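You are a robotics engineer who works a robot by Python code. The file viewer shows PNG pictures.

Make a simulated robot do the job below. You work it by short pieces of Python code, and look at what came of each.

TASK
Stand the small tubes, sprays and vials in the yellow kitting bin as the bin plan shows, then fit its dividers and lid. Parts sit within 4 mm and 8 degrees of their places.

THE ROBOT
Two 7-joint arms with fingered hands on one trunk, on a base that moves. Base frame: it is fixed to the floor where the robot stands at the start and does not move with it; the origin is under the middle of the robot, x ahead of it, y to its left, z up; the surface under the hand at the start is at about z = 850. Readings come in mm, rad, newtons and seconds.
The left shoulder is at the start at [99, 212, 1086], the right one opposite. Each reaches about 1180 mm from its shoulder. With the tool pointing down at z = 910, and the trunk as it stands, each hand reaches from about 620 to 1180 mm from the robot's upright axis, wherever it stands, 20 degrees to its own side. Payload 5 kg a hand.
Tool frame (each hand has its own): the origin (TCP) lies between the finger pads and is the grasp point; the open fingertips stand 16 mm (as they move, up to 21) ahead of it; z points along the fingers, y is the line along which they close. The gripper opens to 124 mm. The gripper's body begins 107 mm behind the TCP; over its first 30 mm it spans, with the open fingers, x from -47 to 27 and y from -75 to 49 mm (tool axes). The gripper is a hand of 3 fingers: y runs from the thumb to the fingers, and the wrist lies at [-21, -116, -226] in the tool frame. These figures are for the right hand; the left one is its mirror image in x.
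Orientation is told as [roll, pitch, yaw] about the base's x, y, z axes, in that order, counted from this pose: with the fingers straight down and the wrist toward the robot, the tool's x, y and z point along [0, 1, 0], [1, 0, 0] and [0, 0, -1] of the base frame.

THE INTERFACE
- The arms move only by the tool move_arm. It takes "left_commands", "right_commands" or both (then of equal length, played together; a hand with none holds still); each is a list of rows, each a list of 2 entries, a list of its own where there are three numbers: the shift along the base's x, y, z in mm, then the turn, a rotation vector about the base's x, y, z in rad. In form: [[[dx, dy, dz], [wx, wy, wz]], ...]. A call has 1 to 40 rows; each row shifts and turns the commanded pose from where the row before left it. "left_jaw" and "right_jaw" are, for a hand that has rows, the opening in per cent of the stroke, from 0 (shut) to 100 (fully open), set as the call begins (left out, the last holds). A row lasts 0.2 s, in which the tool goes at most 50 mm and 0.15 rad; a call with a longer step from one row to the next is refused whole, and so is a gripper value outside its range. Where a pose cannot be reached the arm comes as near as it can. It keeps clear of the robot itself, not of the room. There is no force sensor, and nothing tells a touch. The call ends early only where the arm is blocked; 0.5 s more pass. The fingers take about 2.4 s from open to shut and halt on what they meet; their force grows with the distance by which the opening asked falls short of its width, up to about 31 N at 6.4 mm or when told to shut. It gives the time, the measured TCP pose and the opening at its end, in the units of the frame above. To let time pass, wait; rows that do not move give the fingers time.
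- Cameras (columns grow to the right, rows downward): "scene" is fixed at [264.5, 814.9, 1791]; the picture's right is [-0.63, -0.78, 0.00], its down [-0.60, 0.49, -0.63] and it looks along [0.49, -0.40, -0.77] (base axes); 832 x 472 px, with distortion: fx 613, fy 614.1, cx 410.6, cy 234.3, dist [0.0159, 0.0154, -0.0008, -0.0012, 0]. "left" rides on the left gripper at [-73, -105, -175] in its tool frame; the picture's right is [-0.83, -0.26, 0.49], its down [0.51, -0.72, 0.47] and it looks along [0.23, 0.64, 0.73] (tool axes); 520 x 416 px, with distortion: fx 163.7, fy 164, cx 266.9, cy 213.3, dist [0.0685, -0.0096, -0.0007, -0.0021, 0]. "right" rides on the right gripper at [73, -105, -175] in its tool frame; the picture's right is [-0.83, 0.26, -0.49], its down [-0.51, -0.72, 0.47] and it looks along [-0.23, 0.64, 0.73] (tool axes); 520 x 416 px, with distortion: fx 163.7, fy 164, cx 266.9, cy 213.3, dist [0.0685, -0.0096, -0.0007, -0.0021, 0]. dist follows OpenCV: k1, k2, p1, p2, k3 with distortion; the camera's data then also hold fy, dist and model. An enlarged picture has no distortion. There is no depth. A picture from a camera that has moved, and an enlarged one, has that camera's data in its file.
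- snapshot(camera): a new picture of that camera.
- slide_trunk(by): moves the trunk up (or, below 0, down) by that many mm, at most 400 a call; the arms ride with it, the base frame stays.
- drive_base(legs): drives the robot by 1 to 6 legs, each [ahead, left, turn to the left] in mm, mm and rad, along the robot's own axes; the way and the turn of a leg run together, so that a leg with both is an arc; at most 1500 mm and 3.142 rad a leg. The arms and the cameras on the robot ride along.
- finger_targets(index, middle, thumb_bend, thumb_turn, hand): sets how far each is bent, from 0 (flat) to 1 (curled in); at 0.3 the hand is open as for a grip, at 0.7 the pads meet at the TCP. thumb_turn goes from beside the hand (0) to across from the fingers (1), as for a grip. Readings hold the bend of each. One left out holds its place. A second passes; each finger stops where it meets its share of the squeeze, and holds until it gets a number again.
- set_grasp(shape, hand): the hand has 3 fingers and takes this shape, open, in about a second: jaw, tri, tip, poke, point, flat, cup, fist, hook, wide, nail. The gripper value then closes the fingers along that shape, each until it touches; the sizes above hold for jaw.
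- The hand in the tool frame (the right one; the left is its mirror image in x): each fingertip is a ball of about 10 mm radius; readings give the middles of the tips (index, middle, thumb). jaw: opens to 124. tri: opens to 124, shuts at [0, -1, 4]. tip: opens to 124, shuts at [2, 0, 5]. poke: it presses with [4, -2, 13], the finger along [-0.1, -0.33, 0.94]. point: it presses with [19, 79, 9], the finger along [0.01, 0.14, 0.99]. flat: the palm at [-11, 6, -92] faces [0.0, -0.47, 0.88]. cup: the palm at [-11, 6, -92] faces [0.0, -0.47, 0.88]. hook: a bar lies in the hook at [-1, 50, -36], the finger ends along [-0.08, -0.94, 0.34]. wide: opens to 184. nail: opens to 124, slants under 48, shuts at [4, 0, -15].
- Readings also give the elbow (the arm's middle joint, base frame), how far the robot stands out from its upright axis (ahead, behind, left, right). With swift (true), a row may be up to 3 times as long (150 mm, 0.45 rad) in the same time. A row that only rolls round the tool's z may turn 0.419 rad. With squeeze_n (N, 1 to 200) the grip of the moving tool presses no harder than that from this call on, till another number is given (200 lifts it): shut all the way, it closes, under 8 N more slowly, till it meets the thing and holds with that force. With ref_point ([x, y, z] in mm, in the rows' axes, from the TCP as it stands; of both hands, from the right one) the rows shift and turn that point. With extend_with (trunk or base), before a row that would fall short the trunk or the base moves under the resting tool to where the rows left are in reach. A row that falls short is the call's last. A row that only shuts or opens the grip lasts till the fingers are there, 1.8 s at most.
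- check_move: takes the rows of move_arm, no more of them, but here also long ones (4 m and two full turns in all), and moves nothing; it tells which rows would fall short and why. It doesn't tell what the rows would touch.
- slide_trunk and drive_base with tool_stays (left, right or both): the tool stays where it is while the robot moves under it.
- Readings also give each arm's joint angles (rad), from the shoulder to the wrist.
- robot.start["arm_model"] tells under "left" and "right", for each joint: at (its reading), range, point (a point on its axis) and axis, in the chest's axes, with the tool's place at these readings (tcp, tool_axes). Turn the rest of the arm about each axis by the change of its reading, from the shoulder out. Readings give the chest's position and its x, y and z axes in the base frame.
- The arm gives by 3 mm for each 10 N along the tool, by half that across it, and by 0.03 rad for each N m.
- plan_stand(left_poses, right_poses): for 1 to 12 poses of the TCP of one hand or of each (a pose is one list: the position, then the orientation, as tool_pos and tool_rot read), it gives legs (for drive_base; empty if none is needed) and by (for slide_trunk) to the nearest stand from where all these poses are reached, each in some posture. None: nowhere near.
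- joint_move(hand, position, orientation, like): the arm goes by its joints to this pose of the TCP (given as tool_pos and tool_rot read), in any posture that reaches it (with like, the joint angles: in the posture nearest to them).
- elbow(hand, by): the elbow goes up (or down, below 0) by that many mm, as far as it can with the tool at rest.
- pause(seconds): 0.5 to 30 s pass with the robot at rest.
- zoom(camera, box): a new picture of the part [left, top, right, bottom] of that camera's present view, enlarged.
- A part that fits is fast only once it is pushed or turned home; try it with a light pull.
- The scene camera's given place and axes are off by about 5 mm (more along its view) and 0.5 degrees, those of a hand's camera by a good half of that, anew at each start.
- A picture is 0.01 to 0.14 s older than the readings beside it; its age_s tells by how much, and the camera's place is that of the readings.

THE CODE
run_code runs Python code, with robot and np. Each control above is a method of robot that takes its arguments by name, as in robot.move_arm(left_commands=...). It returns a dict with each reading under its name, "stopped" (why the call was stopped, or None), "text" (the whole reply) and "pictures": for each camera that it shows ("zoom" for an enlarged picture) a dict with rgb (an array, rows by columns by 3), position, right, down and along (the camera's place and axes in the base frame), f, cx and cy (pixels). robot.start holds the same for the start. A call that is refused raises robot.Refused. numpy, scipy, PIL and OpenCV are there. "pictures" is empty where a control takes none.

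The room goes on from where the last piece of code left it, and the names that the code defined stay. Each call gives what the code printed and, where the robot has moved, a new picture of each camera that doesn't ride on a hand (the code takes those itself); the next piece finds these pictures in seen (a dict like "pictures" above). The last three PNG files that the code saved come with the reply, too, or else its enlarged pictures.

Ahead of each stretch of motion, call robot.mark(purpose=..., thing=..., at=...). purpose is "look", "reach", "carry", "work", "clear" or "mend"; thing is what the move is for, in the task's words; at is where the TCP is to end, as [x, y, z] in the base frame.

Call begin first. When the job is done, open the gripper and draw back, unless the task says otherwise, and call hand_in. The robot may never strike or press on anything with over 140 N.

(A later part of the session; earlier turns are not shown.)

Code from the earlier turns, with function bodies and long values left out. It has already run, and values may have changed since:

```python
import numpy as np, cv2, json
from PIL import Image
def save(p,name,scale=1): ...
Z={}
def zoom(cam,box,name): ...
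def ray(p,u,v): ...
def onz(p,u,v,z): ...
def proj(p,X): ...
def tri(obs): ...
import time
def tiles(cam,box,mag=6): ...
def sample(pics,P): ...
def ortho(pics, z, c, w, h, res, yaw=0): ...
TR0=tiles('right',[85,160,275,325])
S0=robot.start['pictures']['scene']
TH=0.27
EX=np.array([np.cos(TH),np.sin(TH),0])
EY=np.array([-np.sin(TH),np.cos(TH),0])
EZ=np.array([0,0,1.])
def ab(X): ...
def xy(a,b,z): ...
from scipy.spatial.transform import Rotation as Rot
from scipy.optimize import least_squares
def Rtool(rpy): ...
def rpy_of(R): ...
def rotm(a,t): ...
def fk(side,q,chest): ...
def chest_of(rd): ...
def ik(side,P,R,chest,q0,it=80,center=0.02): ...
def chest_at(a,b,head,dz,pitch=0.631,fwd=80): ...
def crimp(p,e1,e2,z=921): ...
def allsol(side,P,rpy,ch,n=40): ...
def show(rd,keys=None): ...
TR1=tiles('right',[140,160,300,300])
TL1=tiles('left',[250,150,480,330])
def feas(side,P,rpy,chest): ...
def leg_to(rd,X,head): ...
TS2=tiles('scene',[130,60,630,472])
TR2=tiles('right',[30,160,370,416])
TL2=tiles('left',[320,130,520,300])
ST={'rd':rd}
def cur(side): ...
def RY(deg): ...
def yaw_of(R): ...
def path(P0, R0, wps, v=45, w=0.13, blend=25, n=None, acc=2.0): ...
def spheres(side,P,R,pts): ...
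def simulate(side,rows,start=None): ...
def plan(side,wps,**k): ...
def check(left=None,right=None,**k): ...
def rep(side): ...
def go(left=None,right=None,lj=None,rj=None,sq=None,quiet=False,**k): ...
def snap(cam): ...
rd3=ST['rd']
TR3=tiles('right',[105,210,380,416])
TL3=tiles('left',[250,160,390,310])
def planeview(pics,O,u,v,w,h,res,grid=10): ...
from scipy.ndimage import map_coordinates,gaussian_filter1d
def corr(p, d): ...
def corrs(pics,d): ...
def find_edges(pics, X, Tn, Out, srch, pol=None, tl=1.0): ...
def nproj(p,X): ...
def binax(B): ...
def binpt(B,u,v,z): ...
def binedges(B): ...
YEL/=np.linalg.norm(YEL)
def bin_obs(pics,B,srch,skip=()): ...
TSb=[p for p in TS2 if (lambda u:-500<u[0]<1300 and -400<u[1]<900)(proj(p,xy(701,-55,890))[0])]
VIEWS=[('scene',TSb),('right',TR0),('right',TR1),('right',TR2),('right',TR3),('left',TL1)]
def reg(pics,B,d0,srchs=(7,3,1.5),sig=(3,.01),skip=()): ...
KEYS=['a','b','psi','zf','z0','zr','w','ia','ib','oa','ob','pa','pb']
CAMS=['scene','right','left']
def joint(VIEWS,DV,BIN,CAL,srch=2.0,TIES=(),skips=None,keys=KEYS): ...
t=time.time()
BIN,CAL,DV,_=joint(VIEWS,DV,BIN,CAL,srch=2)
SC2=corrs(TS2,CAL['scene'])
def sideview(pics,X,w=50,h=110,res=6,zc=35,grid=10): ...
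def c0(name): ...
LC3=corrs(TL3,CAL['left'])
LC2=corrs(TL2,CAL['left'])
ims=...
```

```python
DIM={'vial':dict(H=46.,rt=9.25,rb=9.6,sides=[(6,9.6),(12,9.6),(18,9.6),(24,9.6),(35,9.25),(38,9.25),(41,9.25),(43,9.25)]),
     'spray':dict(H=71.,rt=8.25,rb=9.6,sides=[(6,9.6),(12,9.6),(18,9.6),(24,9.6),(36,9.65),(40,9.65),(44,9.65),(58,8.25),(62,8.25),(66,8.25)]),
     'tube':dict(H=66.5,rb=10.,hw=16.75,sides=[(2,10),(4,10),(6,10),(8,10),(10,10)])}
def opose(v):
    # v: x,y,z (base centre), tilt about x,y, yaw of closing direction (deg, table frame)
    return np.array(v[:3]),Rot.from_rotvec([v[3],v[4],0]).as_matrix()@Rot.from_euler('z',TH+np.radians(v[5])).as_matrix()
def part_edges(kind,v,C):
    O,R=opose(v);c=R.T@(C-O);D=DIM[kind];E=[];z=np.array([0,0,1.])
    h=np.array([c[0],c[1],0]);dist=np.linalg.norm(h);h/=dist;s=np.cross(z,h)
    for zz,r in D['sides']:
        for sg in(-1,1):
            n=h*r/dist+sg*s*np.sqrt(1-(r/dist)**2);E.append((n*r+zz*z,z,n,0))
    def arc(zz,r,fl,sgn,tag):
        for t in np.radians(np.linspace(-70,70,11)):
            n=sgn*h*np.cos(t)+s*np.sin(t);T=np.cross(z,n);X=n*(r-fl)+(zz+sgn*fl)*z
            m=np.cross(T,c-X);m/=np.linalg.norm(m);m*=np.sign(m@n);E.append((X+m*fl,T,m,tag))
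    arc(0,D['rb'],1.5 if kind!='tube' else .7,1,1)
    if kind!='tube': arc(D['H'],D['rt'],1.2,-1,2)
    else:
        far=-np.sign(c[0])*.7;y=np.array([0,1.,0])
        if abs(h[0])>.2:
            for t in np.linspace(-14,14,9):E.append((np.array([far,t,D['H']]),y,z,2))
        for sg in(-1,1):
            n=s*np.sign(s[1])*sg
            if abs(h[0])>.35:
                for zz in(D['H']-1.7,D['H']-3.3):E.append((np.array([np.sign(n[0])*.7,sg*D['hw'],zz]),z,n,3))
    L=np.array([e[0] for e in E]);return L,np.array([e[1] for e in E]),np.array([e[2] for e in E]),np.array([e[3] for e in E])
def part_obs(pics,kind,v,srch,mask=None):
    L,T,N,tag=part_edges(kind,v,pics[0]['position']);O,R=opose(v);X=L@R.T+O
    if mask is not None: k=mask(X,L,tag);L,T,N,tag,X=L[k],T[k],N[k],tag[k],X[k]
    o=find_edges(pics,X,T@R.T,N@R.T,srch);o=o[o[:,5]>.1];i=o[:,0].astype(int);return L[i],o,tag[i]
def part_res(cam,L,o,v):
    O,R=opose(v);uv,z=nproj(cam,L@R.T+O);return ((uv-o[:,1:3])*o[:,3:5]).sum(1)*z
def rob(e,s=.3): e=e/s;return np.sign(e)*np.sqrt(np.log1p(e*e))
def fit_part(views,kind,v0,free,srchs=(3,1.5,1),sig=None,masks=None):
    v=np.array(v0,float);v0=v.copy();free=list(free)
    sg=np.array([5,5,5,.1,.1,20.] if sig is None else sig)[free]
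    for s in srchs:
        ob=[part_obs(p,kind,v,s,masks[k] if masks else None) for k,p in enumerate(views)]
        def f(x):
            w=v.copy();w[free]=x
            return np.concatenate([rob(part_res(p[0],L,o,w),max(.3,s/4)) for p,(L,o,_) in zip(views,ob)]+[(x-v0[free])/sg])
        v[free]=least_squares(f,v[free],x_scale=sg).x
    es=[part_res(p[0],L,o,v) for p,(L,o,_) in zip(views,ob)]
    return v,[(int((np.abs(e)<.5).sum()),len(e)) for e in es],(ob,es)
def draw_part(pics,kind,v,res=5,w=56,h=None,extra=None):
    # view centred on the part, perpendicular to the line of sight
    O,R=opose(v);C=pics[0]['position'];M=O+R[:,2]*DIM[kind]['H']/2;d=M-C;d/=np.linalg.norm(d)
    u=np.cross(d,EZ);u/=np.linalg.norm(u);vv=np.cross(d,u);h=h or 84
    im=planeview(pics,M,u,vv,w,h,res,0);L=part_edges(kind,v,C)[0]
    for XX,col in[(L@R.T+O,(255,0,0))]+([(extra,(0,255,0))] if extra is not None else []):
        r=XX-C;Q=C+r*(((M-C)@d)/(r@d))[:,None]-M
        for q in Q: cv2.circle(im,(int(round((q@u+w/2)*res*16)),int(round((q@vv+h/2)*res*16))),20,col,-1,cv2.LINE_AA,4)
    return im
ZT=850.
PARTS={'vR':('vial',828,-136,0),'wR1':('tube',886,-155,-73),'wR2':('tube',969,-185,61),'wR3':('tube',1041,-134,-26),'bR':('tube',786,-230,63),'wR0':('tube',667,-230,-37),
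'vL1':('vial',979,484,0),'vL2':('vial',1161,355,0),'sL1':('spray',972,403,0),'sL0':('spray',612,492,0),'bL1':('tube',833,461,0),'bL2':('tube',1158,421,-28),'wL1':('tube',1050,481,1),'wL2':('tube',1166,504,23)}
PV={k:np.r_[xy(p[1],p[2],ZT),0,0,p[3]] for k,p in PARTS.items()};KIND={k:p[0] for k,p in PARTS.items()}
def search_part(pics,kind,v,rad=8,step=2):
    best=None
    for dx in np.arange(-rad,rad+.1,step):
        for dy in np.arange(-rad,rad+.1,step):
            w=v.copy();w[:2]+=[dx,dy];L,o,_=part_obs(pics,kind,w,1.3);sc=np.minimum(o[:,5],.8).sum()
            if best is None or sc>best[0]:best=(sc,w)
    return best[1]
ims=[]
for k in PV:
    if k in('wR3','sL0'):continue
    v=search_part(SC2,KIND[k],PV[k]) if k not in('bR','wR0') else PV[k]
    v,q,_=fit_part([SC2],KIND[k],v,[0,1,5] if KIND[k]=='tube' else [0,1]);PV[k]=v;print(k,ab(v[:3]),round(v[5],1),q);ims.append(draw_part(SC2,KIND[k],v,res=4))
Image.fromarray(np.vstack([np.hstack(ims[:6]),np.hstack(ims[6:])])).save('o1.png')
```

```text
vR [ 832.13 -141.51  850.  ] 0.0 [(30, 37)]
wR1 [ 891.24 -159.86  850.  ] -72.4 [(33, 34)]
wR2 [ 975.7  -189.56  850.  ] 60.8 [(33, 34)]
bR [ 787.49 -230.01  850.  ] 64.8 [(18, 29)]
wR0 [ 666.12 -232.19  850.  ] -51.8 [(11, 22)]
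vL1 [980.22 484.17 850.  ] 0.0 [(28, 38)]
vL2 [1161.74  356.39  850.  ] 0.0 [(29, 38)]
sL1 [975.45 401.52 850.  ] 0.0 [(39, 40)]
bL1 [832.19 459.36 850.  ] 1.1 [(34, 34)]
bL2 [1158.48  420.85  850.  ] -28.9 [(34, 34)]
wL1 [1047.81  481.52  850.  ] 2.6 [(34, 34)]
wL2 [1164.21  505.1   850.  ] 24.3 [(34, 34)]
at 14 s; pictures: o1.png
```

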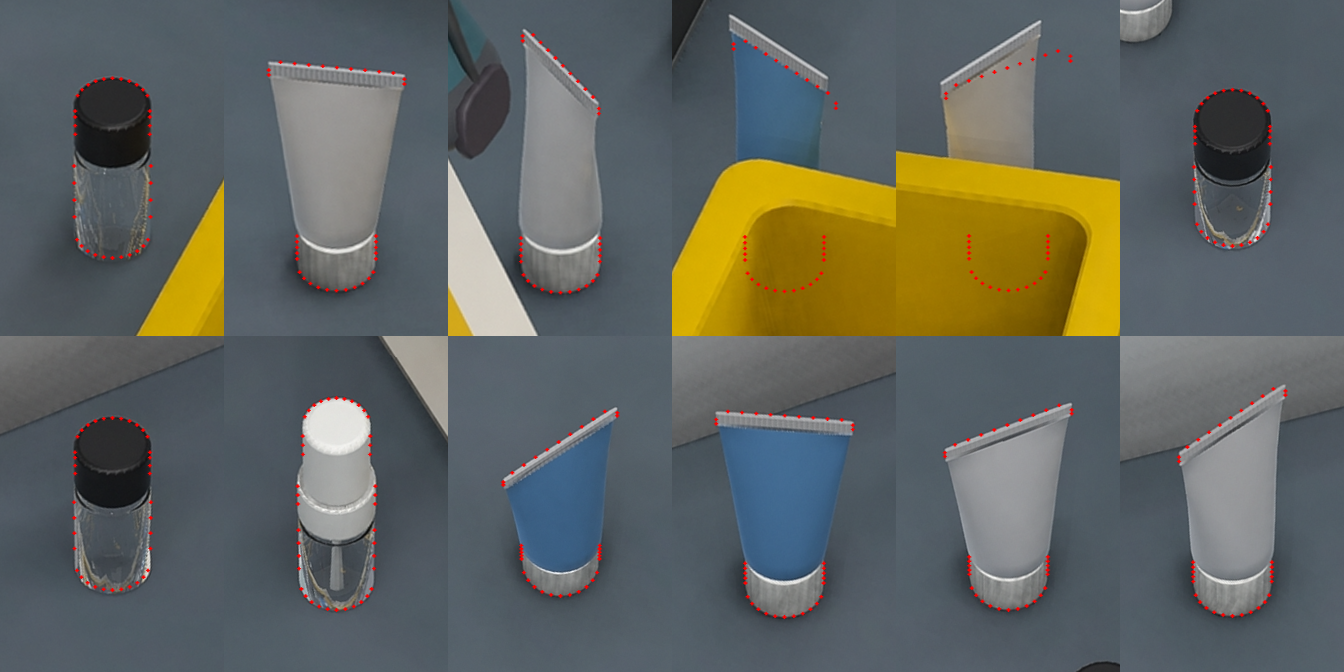

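```python
VO=[]
GONE=set()
def inview(pics,X,mg=10):
    h,w=pics[0]['rgb'].shape[:2]
    if (X-pics[0]['position'])@pics[0]['along']<40:return False
    for p in pics:
        u=proj(p,X)[0]
        if mg<u[0]<w-mg and mg<u[1]<h-mg:return True
    return False
def addview(cam,pics,usebin=True,parts=None,rad=4,skip=(),verbose=True):
    d=CAL[cam].copy();V=dict(cam=cam,p={k:v for k,v in pics[0].items() if k not in('rgb','lg')},bin=None,parts={},n=np.zeros(6))
    if usebin:
        d2,o,e=reg(pics,BIN,d,srchs=(4,2,1.2),sig=(2,.005),skip=skip)
        if len(o)>25 and e<.15:V['bin']=o
    pc=corrs(pics,d);out=[]
    for k in (PV if parts is None else parts):
        if k in GONE or not inview(pc,PV[k][:3]+[0,0,30]):continue
        v=search_part(pc,KIND[k],PV[k],rad=rad)
        v,q,(ob,es)=fit_part([pc],KIND[k],v,[0,1,5] if KIND[k]=='tube' else [0,1],srchs=(2,1))
        if q[0][0]>=(22 if KIND[k]!='tube' else 19) and q[0][0]>.6*q[0][1]:
            L,o,_=ob[0];g=np.abs(es[0])<.6;V['parts'][k]=(L[g],o[g]);out.append('%s%s'%(k,ab(v[:3]-PV[k][:3])[:2].round(1)))
            if k not in SEEN:PV[k]=v;SEEN.add(k)
    VO.append(V)
    if verbose:print(cam,'bin',None if V['bin'] is None else len(V['bin']),' '.join(out))
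    return V
BK=['a','b','psi','zf','z0','zr','w','ia','ib','oa','ob']
def calib(verbose=True):
    global ZT
    names=[k for k in PV if any(k in V['parts'] for V in VO)];nv=len(VO);nb=len(BK)
    x0=np.r_[[BIN[k] for k in BK],ZT,np.concatenate([CAL[c] for c in CAMS]),np.concatenate([V['n'] for V in VO]),np.concatenate([PV[k][[0,1,5]] for k in names])]
    i1=nb+1;i2=i1+18;i3=i2+6*nv
    def un(x):
        B=dict(BIN);B.update(zip(BK,map(float,x[:nb])));C={c:x[i1+6*i:i1+6*i+6] for i,c in enumerate(CAMS)}
        P={k:np.array([x[i3+3*i],x[i3+3*i+1],x[nb],0,0,x[i3+3*i+2]]) for i,k in enumerate(names)}
        return B,x[nb],C,x[i2:i3].reshape(nv,6),P
    def f(x):
        B,zt,C,N,P=un(x);X=binedges(B)[0];r=[]
        for V,n in zip(VO,N):
            cam=corr(V['p'],C[V['cam']]+n)
            if V['bin'] is not None:
                o=V['bin'];uv,z=nproj(cam,X[o[:,0].astype(int)]);r.append(rob(((uv-o[:,1:3])*o[:,3:5]).sum(1)*z))
            for k,(L,o) in V['parts'].items(): r.append(rob(part_res(cam,L,o,P[k]),.5))
            r.append(n/(np.array([.5,.5,.5,.002,.002,.002]) if V['cam']!='scene' else np.array([.01,.01,.01,1e-5,1e-5,1e-5])))
        r+=[C['scene']/[5,5,8,.009,.009,.009],C['right']/[3,3,3,.005,.005,.005],C['left']/[3,3,3,.005,.005,.005],[(zt-850)/3,(B['z0']-zt-3)/1.5],[(P[k][5]-PV[k][5])/10 for k in names]]
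        for e in EXTRA:r.append(e(C))
        return np.concatenate(r)
    sc=np.r_[[.003 if k=='psi' else 1 for k in BK],1,np.tile([1,1,1,.003,.003,.003],3+nv),np.ones(3*len(names))]
    so=least_squares(f,x0,x_scale=sc,max_nfev=12);B,zt,C,N,P=un(so.x);sd=np.sqrt(np.diag(np.linalg.pinv((so.jac*sc).T@(so.jac*sc))))*sc
    BIN.update(B);CAL.update(C);ZT=float(zt);PV.update(P)
    for k in PV:PV[k][2]=ZT
    for V,n in zip(VO,N):V['n']=n
    if verbose:
        print({k:round(B[k],4 if k=='psi' else 1) for k in BK},'zt %.1f'%zt,'sd a,b,zt',sd[[0,1,nb]])
        for i,c in enumerate(CAMS): print(c,C[c][:3],C[c][3:]*1000,'sd',sd[i1+6*i:i1+6*i+3])
        print('view rms',np.sqrt((N[:,:3]**2).mean()).round(2),(1000*np.sqrt((N[:,3:]**2).mean())).round(2))
EXTRA=[]
SEEN=set(PV)-{'wR3','sL0','bR','wR0'}
PV['bR']=np.r_[xy(792,-235,850),0,0,63];PV['wR0']=np.r_[xy(673,-235,850),0,0,-37]
t=time.time()
addview('scene',TS2)
for p in(TR0,TR1,TR2,TR3):addview('right',p)
addview('left',TL1);addview('left',TL2,False);addview('left',TL3,False)
calib();print(time.time()-t)
for k in PV:print(k,ab(PV[k][:3]),round(PV[k][5],1),k in SEEN)
```

```text
scene bin 133 vR[ 0. -0.] wR1[0. 0.] wR2[ 0. -0.] bR[-0.6 -2. ] wR0[-1.8 -2.8] vL1[ 0. -0.] vL2[-0.  0.] sL1[ 0. -0.] bL1[-0.  0.] bL2[ 0. -0.] wL1[-0.  0.] wL2[ 0. -0.]
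right bin 169 vR[1.4 0.4] wR1[ 1.4 -0.3] wR2[ 1.6 -0.4] wR3[ 4.7 -2.1] bR[ 1.2 -0.6]
right bin 146 vR[-0.4  1.5] wR1[-0.3  0.8] wR2[-0.5  0.9] wR3[-2.2  1.2] bR[-0.4  0.5] wR0[-0.2  0.8]
right bin 127 vR[-0.4 -1. ] wR1[ 0.1 -1.2] wR2[ 0.1 -1.2] bR[-0.5 -1.2] wR0[-0.7 -1.5] vL1[0.6 0.5] sL1[ 0.4 -0.3] bL1[0.2 0. ] bL2[ 1.  -0.3] wL1[ 0.8 -0.2] wL2[ 1.1 -0.2]
right bin 150 bR[0.  0.3] wR0[0.1 0.6]
left bin 110 vR[0.4 1.4] vL1[1.2 1.2] vL2[1.5 1. ] sL1[1.2 0.8] sL0[-2.3 -2.4] bL1[0.8 0.9] bL2[1.6 0.9] wL1[1.4 0.9] wL2[1.6 1.1]
left bin None vL1[-0.4  0.6] vL2[-1.   0.7] sL1[-0.9  0.9] sL0[-1.2  0.3] bL1[-0.8  0.8] bL2[-0.6  0.8] wL1[-0.4  0.7] wL2[-0.4  0.8]
left bin None vL1[0.6 0.1] vL2[-0.  -0.7] sL1[ 0.1 -0.4] bL1[0.2 0.1] bL2[ 0.4 -0.8] wL1[ 0.6 -0.5]
{'a': 700.6, 'b': -55.2, 'psi': 0.2797, 'zf': 869.1, 'z0': 853.0, 'zr': 932.3, 'w': 11.4, 'ia': 69.4, 'ib': 113.4, 'oa': 82.2, 'ob': 126.2} zt 850.3 sd a,b,zt [1.01 0.99 1.68]
scene [ 1.33  3.11 -3.33] [ 0.65 -1.88 -6.78] sd [1.28 1.42 1.5 ]
right [ 2.21  0.59 -0.02] [-2.02 -2.06  4.23] sd [1.19 1.15 1.42]
left [ 0.92  0.58 -0.08] [-0.67  4.07  0.17] sd [1.23 1.28 1.48]
view rms 0.19 0.7
12.712827444076538
vR [ 831.94 -141.28  850.25] -1.2 True
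wR1 [ 891.26 -160.27  850.25] -72.9 True
wR2 [ 975.61 -189.92  850.25] 60.4 True
wR3 [1043.99 -136.26  850.25] -26.8 True
bR [ 791.33 -237.49  850.25] 63.5 True
wR0 [ 671.19 -237.96  850.25] -34.4 True
vL1 [980.57 484.1  850.25] 0.0 True
vL2 [1162.24  356.01  850.25] 0.3 True
sL1 [975.73 401.16 850.25] -0.0 True
sL0 [609.43 488.75 850.25] -0.1 True
bL1 [832.35 459.13 850.25] 0.4 True
bL2 [1159.12  420.48  850.25] -29.4 True
wL1 [1048.4   481.14  850.25] 2.1 True
wL2 [1164.95  504.8   850.25] 23.9 True
at 14 s; pictures: none, as the robot has not moved
```

```python
P,R=cur('right');za=corr(Z['za'],CAL['scene']);zb=corr(Z['zb'],CAL['right']+VO[4]['n'])
for n,a_,b_ in[('thumb distal',(563,375),(161,294)),('thumb mid',(619,285),(226,276)),('index tip',(328,385),(222,127))]:
    X,e=tri([(za,*a_),(zb,*b_)]);print(n,R.T@(X-P),e)
def onx(p,u,v,x):
    o,d=ray(p,u,v);o=R.T@(o-P);d=R.T@d;return o+d*(x-o[0])/d[0]
print('idx distal',onx(za,299,364,14),'idx mid',onx(za,290,298,18),'mid distal',onx(za,425,279,-2))
im=Z['za']['rgb'].copy()
for t in rd3['right_fingertips']:
    X=P+R@np.array(t);u=proj(za,X)[0];r_=za['f']*10/((X-za['position'])@za['along']);cv2.circle(im,(int(u[0]),int(u[1])),int(r_),(255,0,0),1)
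Image.fromarray(im[200:470,230:690]).resize((1380,810)).save('o1.png')
im=Z['zb']['rgb'].copy()
for t in rd3['right_fingertips']:
    X=P+R@np.array(t);u=proj(zb,X)[0];r_=zb['f']*10/((X-zb['position'])@zb['along']);cv2.circle(im,(int(u[0]),int(u[1])),int(r_),(255,0,0),1)
Image.fromarray(im).resize((1040,834)).save('o2.png')
```

```text
thumb distal [ 11.18 -41.75 -19.24] [0.3, 0.3]
thumb mid [ 15.73 -50.12 -61.29] [0.2, 0.2]
index tip [-0.27 28.75  6.35] [0.9, 0.9]
idx distal [ 14.    39.19 -12.72] idx mid [ 18.    45.68 -42.45] mid distal [ -2.     5.11 -39.6 ]
at 14 s; pictures: o1.png, o2.png
```

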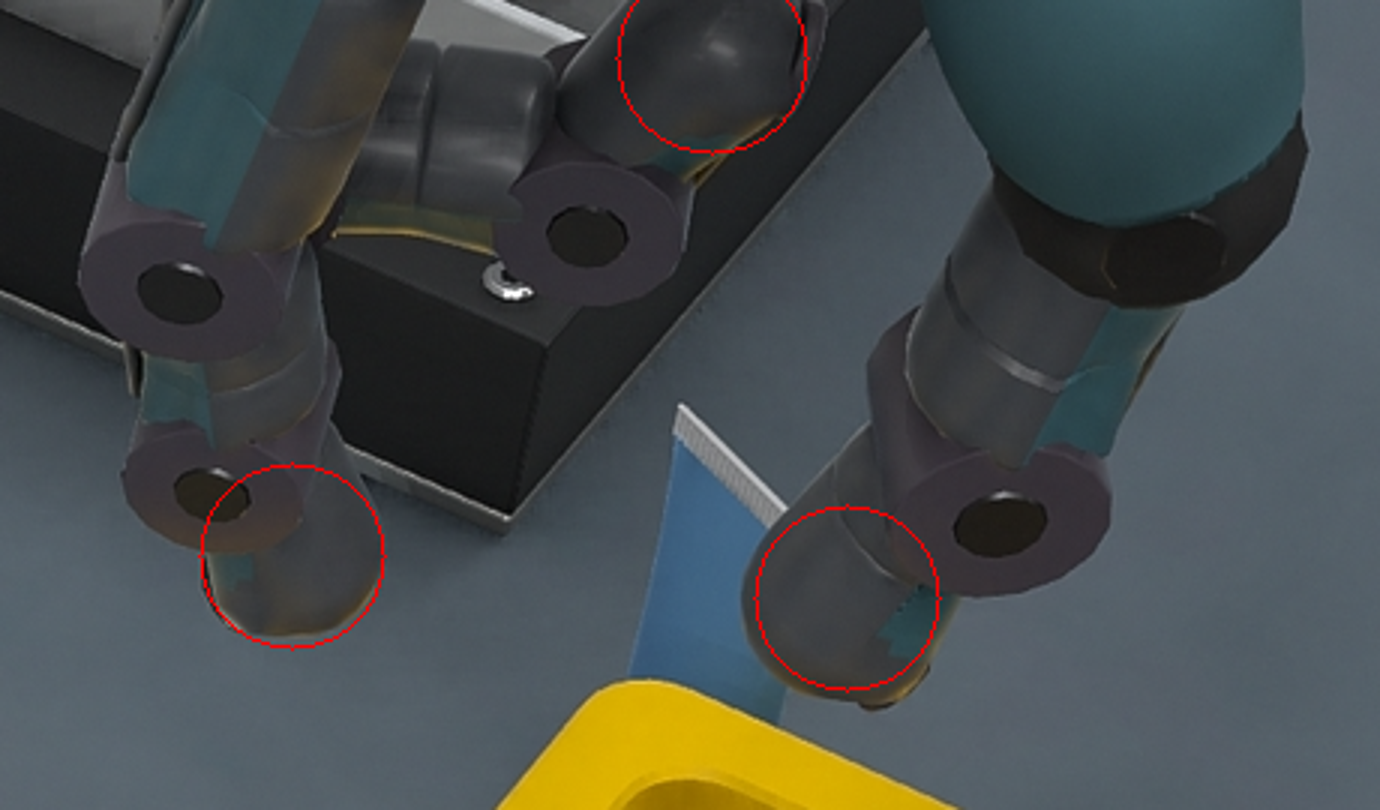

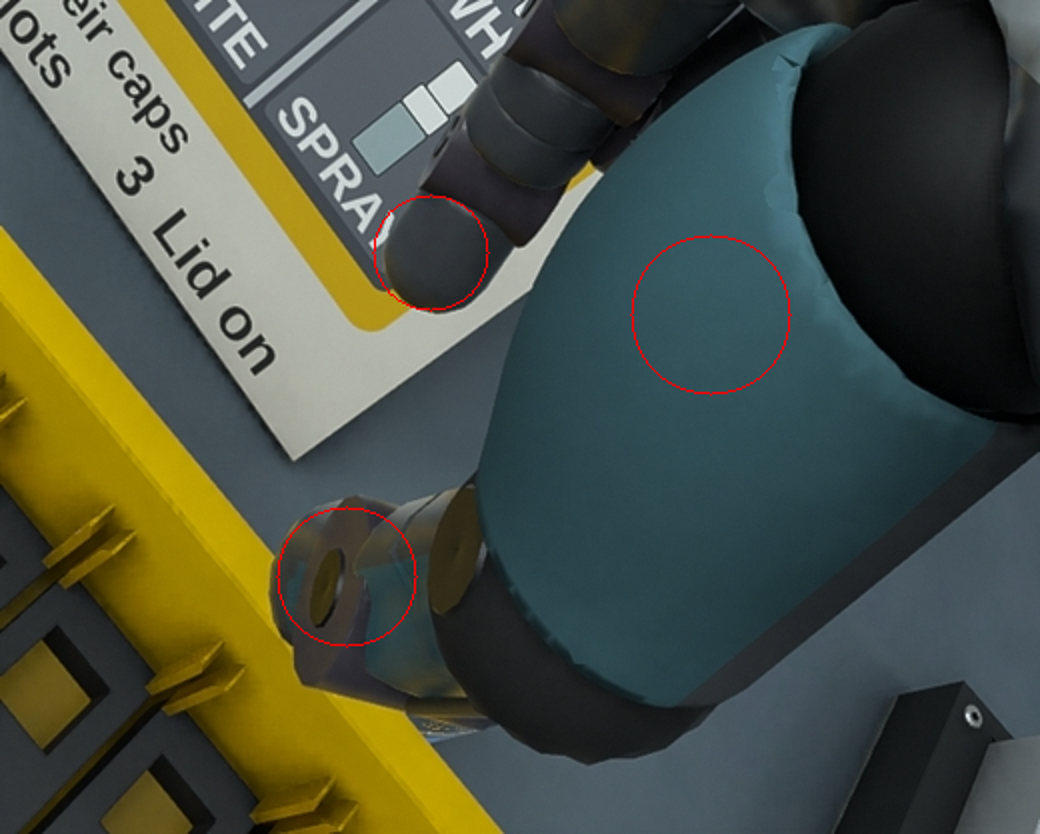

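```python
SC2=corrs(TS2,CAL['scene']);RC0=corrs(TR0,CAL['right']+VO[1]['n']);RC3=corrs(TR3,CAL['right']+VO[4]['n']);LC1=corrs(TL1,CAL['left']+VO[5]['n'])
ea,eb=binax(BIN)
def bv(pics,u,v,z,w,h,res,g=5): return planeview(pics,binpt(BIN,u,v,z),-eb,-ea,w,h,res,g)
rows=[np.hstack([bv(p,60,-66,z,36,30,10) for p in(SC2,RC0,RC3)]) for z in(869,904,908)]
Image.fromarray(np.vstack(rows)).save('o1.png')
rows=[np.hstack([planeview(p,binpt(BIN,u,-66,895),-eb,-EZ,40,90,9,5) for u in(60.5,)]) for p in(SC2,RC0,RC3)]
Image.fromarray(np.hstack(rows)).save('o2.png')
Image.fromarray(np.vstack([np.hstack([bv(p,55,-100,z,50,50,8) for p in(SC2,RC0,RC3)]) for z in(869,932.3)])).save('o3.png')
```

```text
at 14 s; pictures: o1.png, o2.png, o3.png
```

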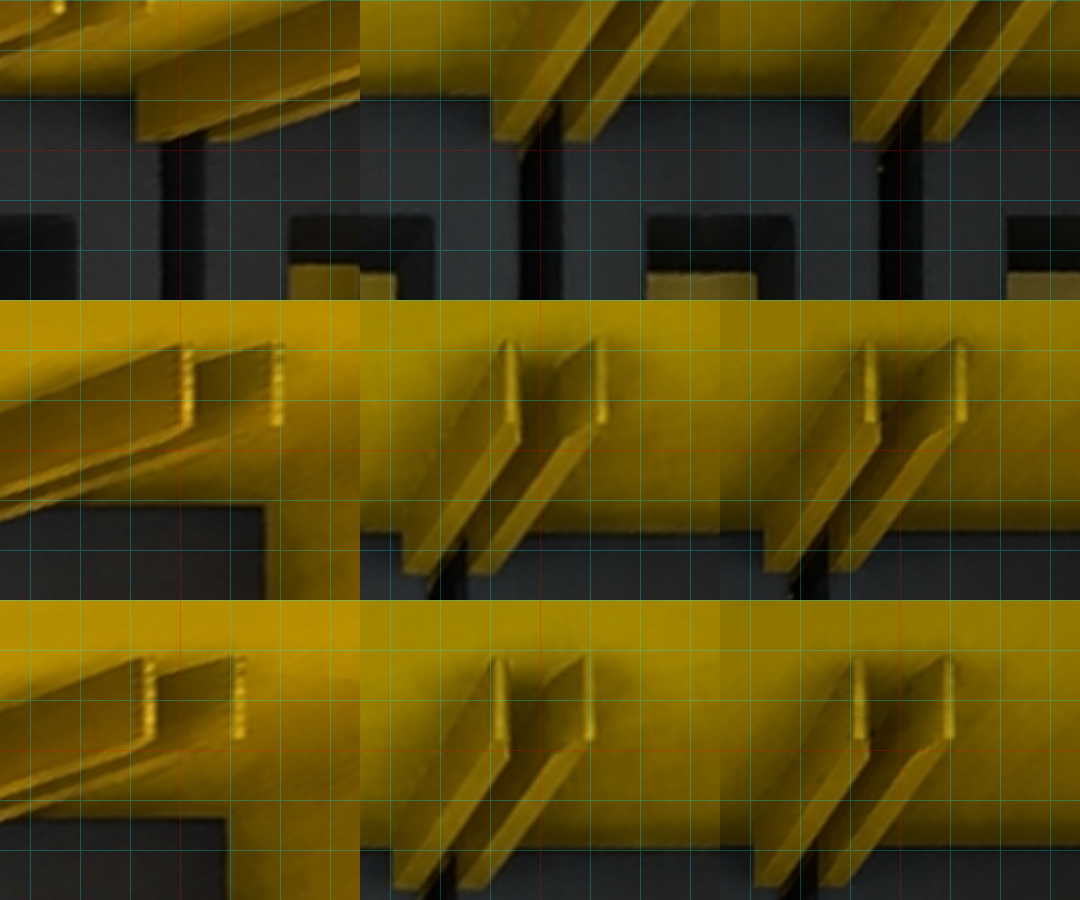

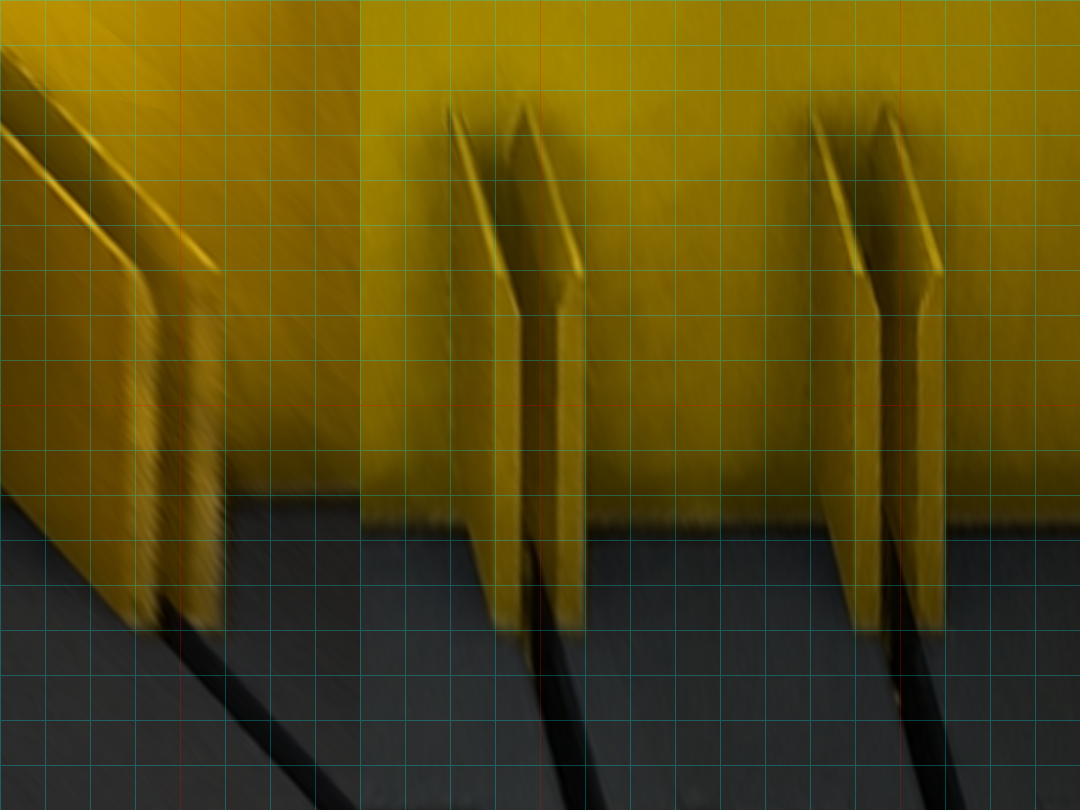

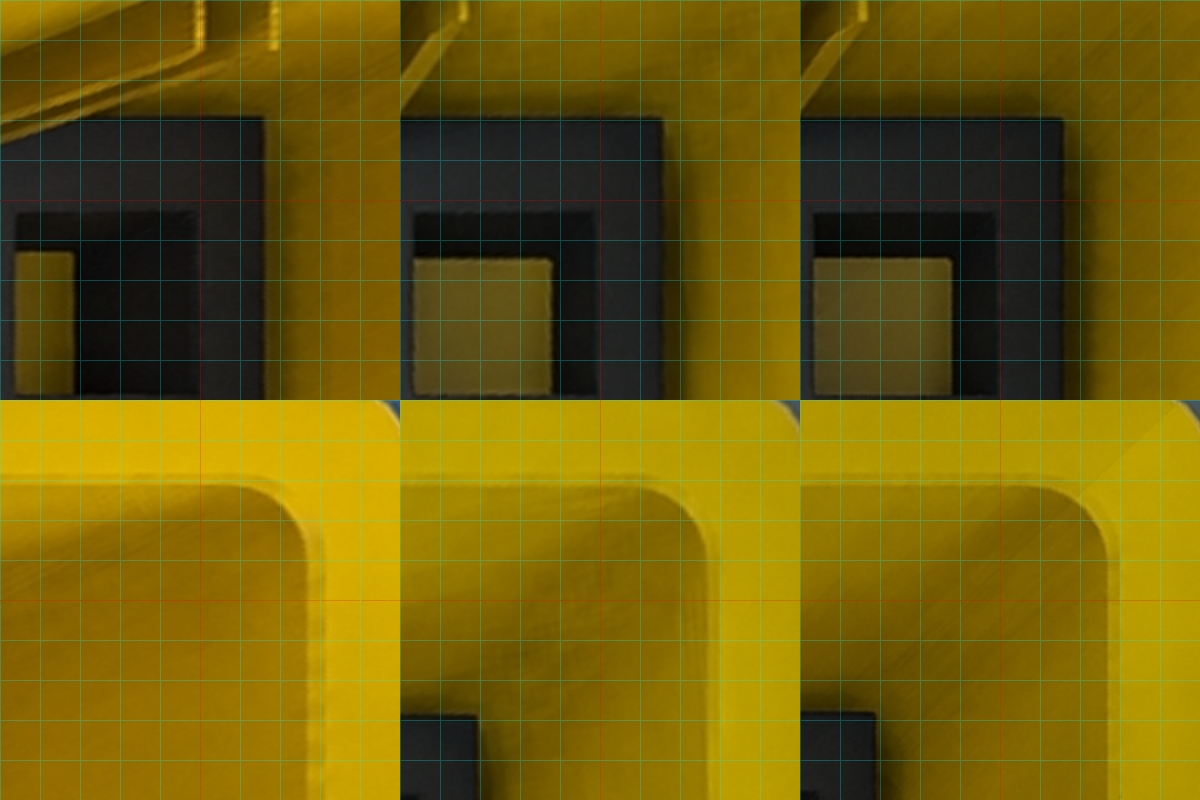

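```python
from scipy.optimize import minimize
def sdbox(Q,c,h):
    d=np.abs(Q-c)-h;return np.linalg.norm(np.maximum(d,0),axis=-1)+np.minimum(d.max(-1),0)
def bin_sdf(Q):
    # Q in bin frame (u,v,z abs)
    zr=BIN['zr'];rc=9.
    d=np.abs(Q[:,:2])-np.array([68.8-rc,112.8-rc]);din=-(np.linalg.norm(np.maximum(d,0),axis=1)+np.minimum(d.max(1),0)-rc)
    d=np.abs(Q[:,:2])-np.array([82.2,126.2]);dout=np.linalg.norm(np.maximum(d,0),axis=1)+np.minimum(d.max(1),0)
    hor=np.maximum(din,dout);ver=Q[:,2]-zr
    s=np.hypot(np.maximum(hor,0),np.maximum(ver,0))+np.minimum(np.maximum(hor,ver),0)
    A=np.abs(Q[:,:2]);A=np.c_[A,Q[:,2]]
    for vb in(22,66): s=np.minimum(s,sdbox(A,np.array([66,vb,880]),np.array([5.2,5,29.5])))
    s=np.minimum(s,sdbox(Q,np.array([0,0,855]),np.array([66,108,BIN['zf']-855])))
    return np.minimum(s,Q[:,2]-850)
def hand_sph(side,wd):
    s=1 if side=='right' else -1
    ti=np.array([1.5,wd/2+9.5,6.]);tt=np.array([0,-(wd/2+11),3.5]);k=(36-wd)/2
    S=[]
    def cap(a,ra,b,rb,n=4):
        for t in np.linspace(0,1,n):S.append(np.r_[a*(1-t)+b*t,ra*(1-t)+rb*t])
    td=tt+[0,-12-.12*k,-22];tm=tt+[0,-20-.6*k,-64];idd=ti+[1,10.5+.12*k,-19];im=ti+[4,17+.35*k,-48]
    cap(tt,11,td,11);cap(td,11,tm,14.5,5);cap(tm,17,np.array([0,-38,-105.]),19)
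    cap(ti,9.5,idd,9.7);cap(idd,9.7,im,11);cap(im,11,np.array([12,38,-95.]),13)
    for x in(-6,6):
        S.append(np.r_[td+[x,-4,2],6.5]);S.append(np.r_[idd+[x,3.5,2],6.])
    cap(np.array([-13,-3,-53.]),10,np.array([-14,5,-39.]),11,2);cap(np.array([-14,5,-39.]),11,np.array([-16,38,-45.]),12);cap(np.array([-16,38,-45.]),12,np.array([-18,42,-95.]),13)
    S+=[[-8,15,-108,32],[-10,-25,-135,36],[-12,-55,-165,42],[-15,-80,-190,52],[-21,-116,-226,80],[78,-110,-185,32]]
    S=np.array(S,float);S[:,0]*=s;return S
RB=lambda: Rot.from_euler('z',BIN['psi']).as_matrix()
def tobin(X): return (np.atleast_2d(X)-xy(BIN['a'],BIN['b'],0))@RB()
def Rgrip(yaw,beta,side='right',base=0.):
    # hand yaw (deg) about z, leaning by beta (deg) toward tool +x
    R=Rtool([0,0,base+np.radians(yaw)]);return R@Rot.from_rotvec([0,-np.radians(beta),0]).as_matrix()
GP=np.array([0.7,0,4.7])
def gp(side): return GP*[1 if side=='right' else -1,1,1]
PLACED={}
def placed_sph():
    S=[]
    for (i,j),(kind,yw) in PLACED.items():
        c=np.array([i*42,j*44,BIN['z0']]);H=DIM[kind]['H']
        if kind=='tube':
            d=np.array([-np.sin(np.radians(yw)),np.cos(np.radians(yw)),0])
            for zz in np.linspace(20,H-1.5,10):
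                f=(zz-14)/(H-5-14);r=max(1.5,10*(1-f)+1);hw=10+6.75*min(f,1)
                for t in np.linspace(-1,1,9):S.append(np.r_[c+zz*EZ+d*t*max(0,hw-r),r+1])
        else:
            r=DIM[kind]['rt']
            for zz in np.linspace(20,H-r,6):S.append(np.r_[c+zz*EZ,(9.6 if zz<46 else r)+1])
            for t in np.linspace(0,6.28,10):S.append(np.r_[c+(H-3)*EZ+(r-3)*np.array([np.cos(t),np.sin(t),0]),4.3])
    return np.array(S).reshape(-1,4)
GW={'vial':18.5,'spray':16.5,'tube':3.}
def place_pose(side,kind,i,j,yaw,beta,ta,tb,depth,gh):
    # part tilted by ta,tb (deg, top toward +u,+v), its base 'depth' under the foam top, centred in the pocket
    Rt=Rot.from_rotvec(np.radians([-tb,ta,0])).as_matrix();ax=Rt[:,2]
    M=np.array([i*42,j*44,BIN['zf']-depth/2]);B0=M-ax*(depth/2)/ax[2];G=B0+ax*gh
    R=Rt@Rgrip(yaw,beta);return G-R@gp(side),R,B0,ax
def clearance(side,P,R,wd,PS=None):
    S=hand_sph(side,wd);Q=P+S[:,:3]@R.T;c=bin_sdf(Q)-S[:,3]
    if PS is not None and len(PS): c=np.minimum(c,(np.linalg.norm(Q[:,None]-PS[None,:,:3],axis=2)-PS[None,:,3]).min(1)-S[:,3])
    return c.min(),c.argmin()
def pocket_clear(kind,t,depth): t=np.radians(abs(t));return (22.7-2*DIM[kind]['rb']/np.cos(t)-max(0,depth-DIM[kind]['rb']*np.sin(t))*np.tan(t))/2
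for side in['right','left']:
  for y0 in(50,-130):
    for bet in(0,20,35,50):
        sb=1 if y0>0 else -1;best=None
        for yaw in np.arange(y0-25,y0+26,4):
            for ta in(0,-4,-8,-11):
                for tb in(0,4,8,11):
                    P,R,_,_=place_pose(side,'vial',1,-2,yaw,sb*bet,ta,tb,7,42);c,k=clearance(side,P,R,22)
                    if best is None or c>best[0]:best=(round(c,1),k,yaw,ta,tb)
        print(side,y0,bet,best)
print([round(pocket_clear('vial',t,7),2) for t in(0,4,8,11,14)])
```

```text
right 50 0 (np.float64(-0.8), np.int64(25), np.int64(41), -11, 11)
right 50 20 (np.float64(2.0), np.int64(13), np.int64(45), -11, 11)
right 50 35 (np.float64(2.7), np.int64(13), np.int64(49), -11, 11)
right 50 50 (np.float64(2.7), np.int64(13), np.int64(57), -8, 11)
right -130 0 (np.float64(-1.3), np.int64(1), np.int64(-135), -11, 11)
right -130 20 (np.float64(1.5), np.int64(28), np.int64(-131), -11, 11)
right -130 35 (np.float64(2.8), np.int64(28), np.int64(-127), -11, 11)
right -130 50 (np.float64(-1.6), np.int64(1), np.int64(-147), -11, 0)
left 50 0 (np.float64(-1.5), np.int64(27), np.int64(45), -11, 11)
left 50 20 (np.float64(1.9), np.int64(27), np.int64(49), -11, 11)
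left 50 35 (np.float64(3.0), np.int64(13), np.int64(53), -11, 11)
left 50 50 (np.float64(0.6), np.int64(13), np.int64(61), -4, 11)
left -130 0 (np.float64(-1.0), np.int64(1), np.int64(-131), -11, 11)
left -130 20 (np.float64(1.8), np.int64(0), np.int64(-127), -11, 11)
left -130 35 (np.float64(1.2), np.int64(26), np.int64(-127), -11, 8)
left -130 50 (np.float64(-1.5), np.int64(1), np.int64(-147), -11, 0)
[np.float64(1.75), np.float64(1.51), np.float64(1.26), np.float64(1.07), np.float64(0.87)]
at 14 s; pictures: none, as the robot has not moved
```

```python
def rv(pics,a,b,z,w,h,res,g=10): return planeview(pics,xy(a,b,z),-EY,-EX,w,h,res,g)
RC1=corrs(TR1,CAL['right']+VO[2]['n']);RC2=corrs(TR2,CAL['right']+VO[3]['n'])
Image.fromarray(np.hstack([rv(p,915,-345,z,150,170,3) for z in(920,) for p in(SC2,RC3,RC2)])).save('o1.png')
Image.fromarray(np.hstack([rv(p,915,-345,z,150,170,3) for z in(885,) for p in(SC2,RC3,RC2)])).save('o2.png')
for bet in(20,25,30):
  for t in(7,9,11):
    for dep in(5,8):
        best=max((round(float(clearance('right',*place_pose('right','vial',1,-2,yaw,bet,-t,t,dep,41.5)[:2],22)[0]),1),yaw) for yaw in range(30,70,2))
        print(bet,t,dep,best,end=' | ')
  print()
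G=tobin(PV['vR'][:3])[0]+[0,0,41.5]
for bet in(20,25,30):
    print(bet,[(yaw,round(float(clearance('right',G-Rgrip(yaw,bet)@gp('right'),Rgrip(yaw,bet),32)[0]),1)) for yaw in(50,60,70,80,90,100)])
```

```text
20 7 5 (-1.1, 44) | 20 7 8 (-1.2, 44) | 20 9 5 (0.5, 46) | 20 9 8 (0.3, 46) | 20 11 5 (2.4, 46) | 20 11 8 (2.1, 46) | 
25 7 5 (-0.3, 46) | 25 7 8 (-0.5, 46) | 25 9 5 (1.0, 46) | 25 9 8 (0.8, 46) | 25 11 5 (2.8, 48) | 25 11 8 (2.5, 48) | 
30 7 5 (-0.0, 48) | 30 7 8 (-0.2, 48) | 30 9 5 (1.4, 48) | 30 9 8 (1.2, 48) | 30 11 5 (3.1, 50) | 30 11 8 (2.8, 50) | 
20 [(50, -3.5), (60, 1.1), (70, 5.5), (80, 11.5), (90, 14.8), (100, 9.7)]
25 [(50, -6.4), (60, -2.6), (70, 1.2), (80, 6.5), (90, 9.3), (100, 5.3)]
30 [(50, -9.0), (60, -6.1), (70, -3.3), (80, 1.6), (90, 3.8), (100, 0.6)]
at 14 s; pictures: o1.png, o2.png
```

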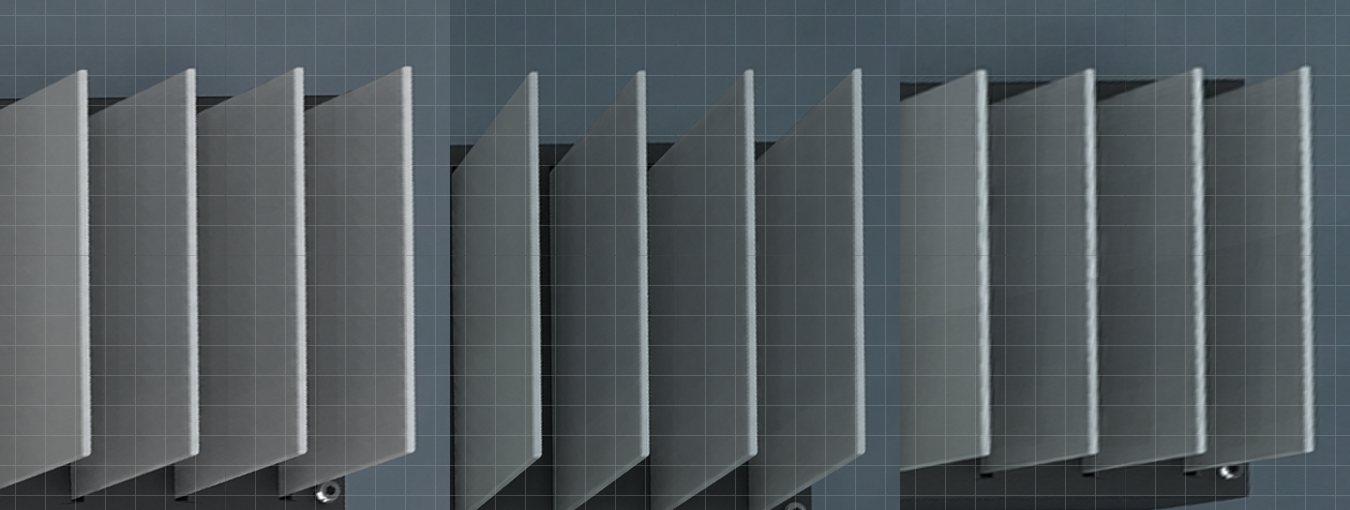

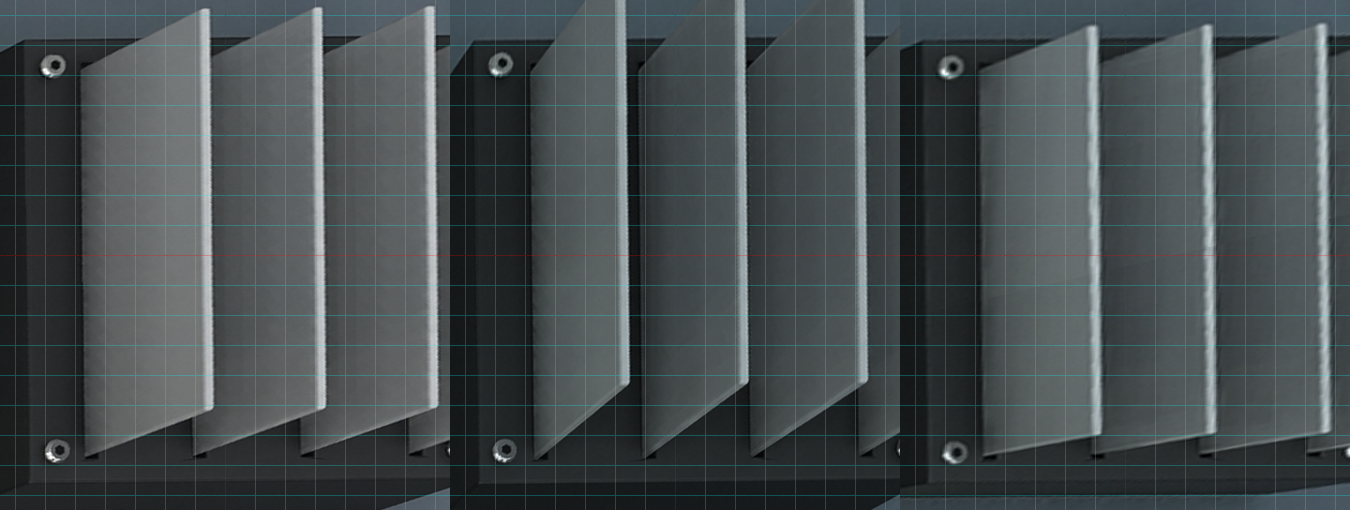

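```python
def grip_pose(side,name,yaw,beta,gh,dz=0):
    R=Rgrip(yaw,beta,base=TH);return PV[name][:3]+(gh+dz)*EZ-R@gp(side),R
def around(cam,X,rad):
    p=snap(cam) if cam!='scene' else S0
    X=np.atleast_2d(X);W,H=(832,472) if cam=='scene' else (520,416)
    u=proj(p,X);s=p['f']*rad/np.maximum(60,(X-p['position'])@p['along'])
    box=[max(0,(u[:,0]-s).min()),max(0,(u[:,1]-s).min()),min(W,(u[:,0]+s).max()),min(H,(u[:,1]+s).max())]
    return tiles(cam,box)
def binpts(): return binpt(BIN,np.array([-80,80,-80,80,-60,60,-60,60.]),np.array([-125,-125,125,125,-100,-100,100,100.]),np.array([932]*4+[853]*4,float))
P,R=grip_pose('right','vR',88,22,41.5,36)
w=[(xy(800,-125,1000),Rgrip(75,16,base=TH)),(P,R,35)]
check(right=w)
robot.mark(purpose='reach',thing='vial',at=[float(x) for x in grip_pose('right','vR',88,22,41.5)[0]])
r=go(right=w)
save(snap('right'),'r.png',2)
```

```text
right 11 board 75 wall 371 elbowz 1164 marg 0.31 elbow [ 356. -437. 1164.] q [ 1.4   1.1  -1.11  1.76  1.78 -0.96 -1.32] | ['every row is in reach']
right ab [ 829.6 -141.3  930.6] yaw 88.2 z-axis [21.6 -0.8] gap 35.9 tips [[1.3, 28.4, 6.3], [0.0, -29.9, 3.1]] elbow [ 356. -437. 1169.] err [-1.3 -0.  -1.8]
at 16 s; pictures: scene, r.png
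```

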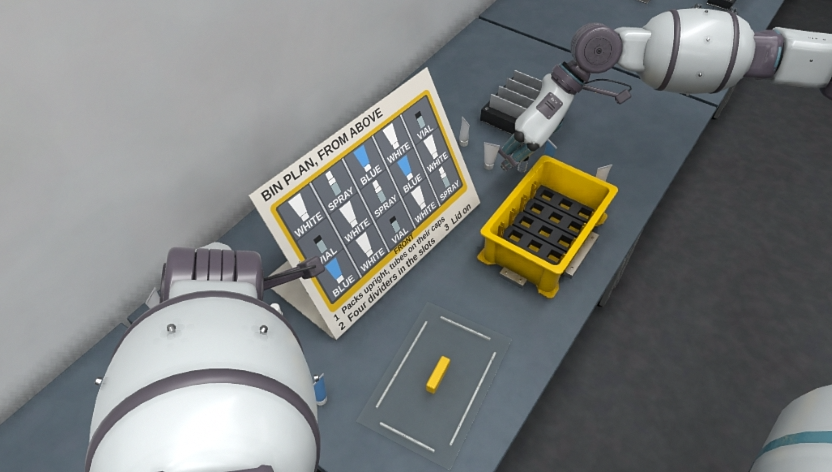

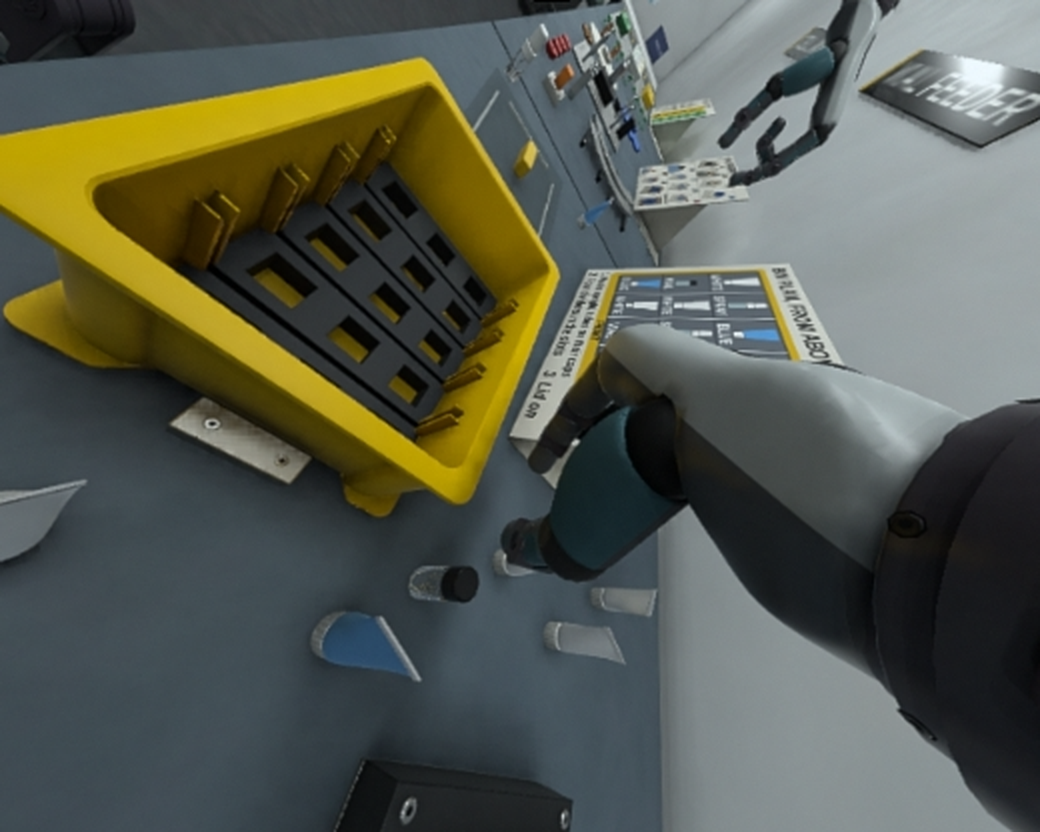

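```python
T4=tiles('right',[0,20,340,350]);V=addview('right',T4);calib()
print(ab(PV['vR'][:3]),V['n'][:3],V['n'][3:]*1000)
pc=corrs(T4,CAL['right']);v,q,_=fit_part([pc],'vial',PV['vR'],[0,1]);print(ab(v[:3]),q)
pc=corrs(T4,CAL['right']+V['n']);P,R=cur('right')
Image.fromarray(np.hstack([draw_part(pc,KIND[k],PV[k],res=6) for k in('vR','bR','wR2')])).save('o1.png')
TSx=around('scene',P,70)
zoom('scene',[470,115,570,190],'za');za=corr(Z['za'],CAL['scene']);im=za['rgb'].copy()
for t in ST['rd']['right_fingertips']:
    X=P+R@np.array(t);u=proj(za,X)[0];r_=za['f']*10/((X-za['position'])@za['along']);cv2.circle(im,(int(u[0]),int(u[1])),int(r_),(255,0,0),1)
Image.fromarray(im).save('o2.png')
```

```text
right bin 120 wR2[-0.1  0.7] wR3[0.  0.9] bR[-0.4  0.7] sL0[-0. -0.]
{'a': 699.9, 'b': -54.8, 'psi': 0.2791, 'zf': 869.1, 'z0': 852.8, 'zr': 932.4, 'w': 11.4, 'ia': 69.4, 'ib': 113.4, 'oa': 82.1, 'ob': 126.1} zt 850.0 sd a,b,zt [0.5  0.46 1.55]
scene [ 1.27  3.33 -3.61] [ 0.35 -1.51 -6.52] sd [1.15 1.2  1.25]
right [ 1.55  0.99 -0.37] [-2.06 -1.65  4.56] sd [0.96 0.61 1.27]
left [ 0.96  1.04 -0.22] [-0.6   4.24  0.55] sd [0.88 0.99 1.41]
view rms 0.22 0.72
[ 831.17 -140.96  850.03] [-0.27  0.2   0.34] [ 0.8   0.63 -0.15]
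[ 830.97 -142.76  850.03] [(3, 5)]
za (474, 832, 3) {'f': 3882.5, 'cx': -276.8, 'cy': 753.3}
at 16 s; pictures: o1.png, za.png, o2.png
```

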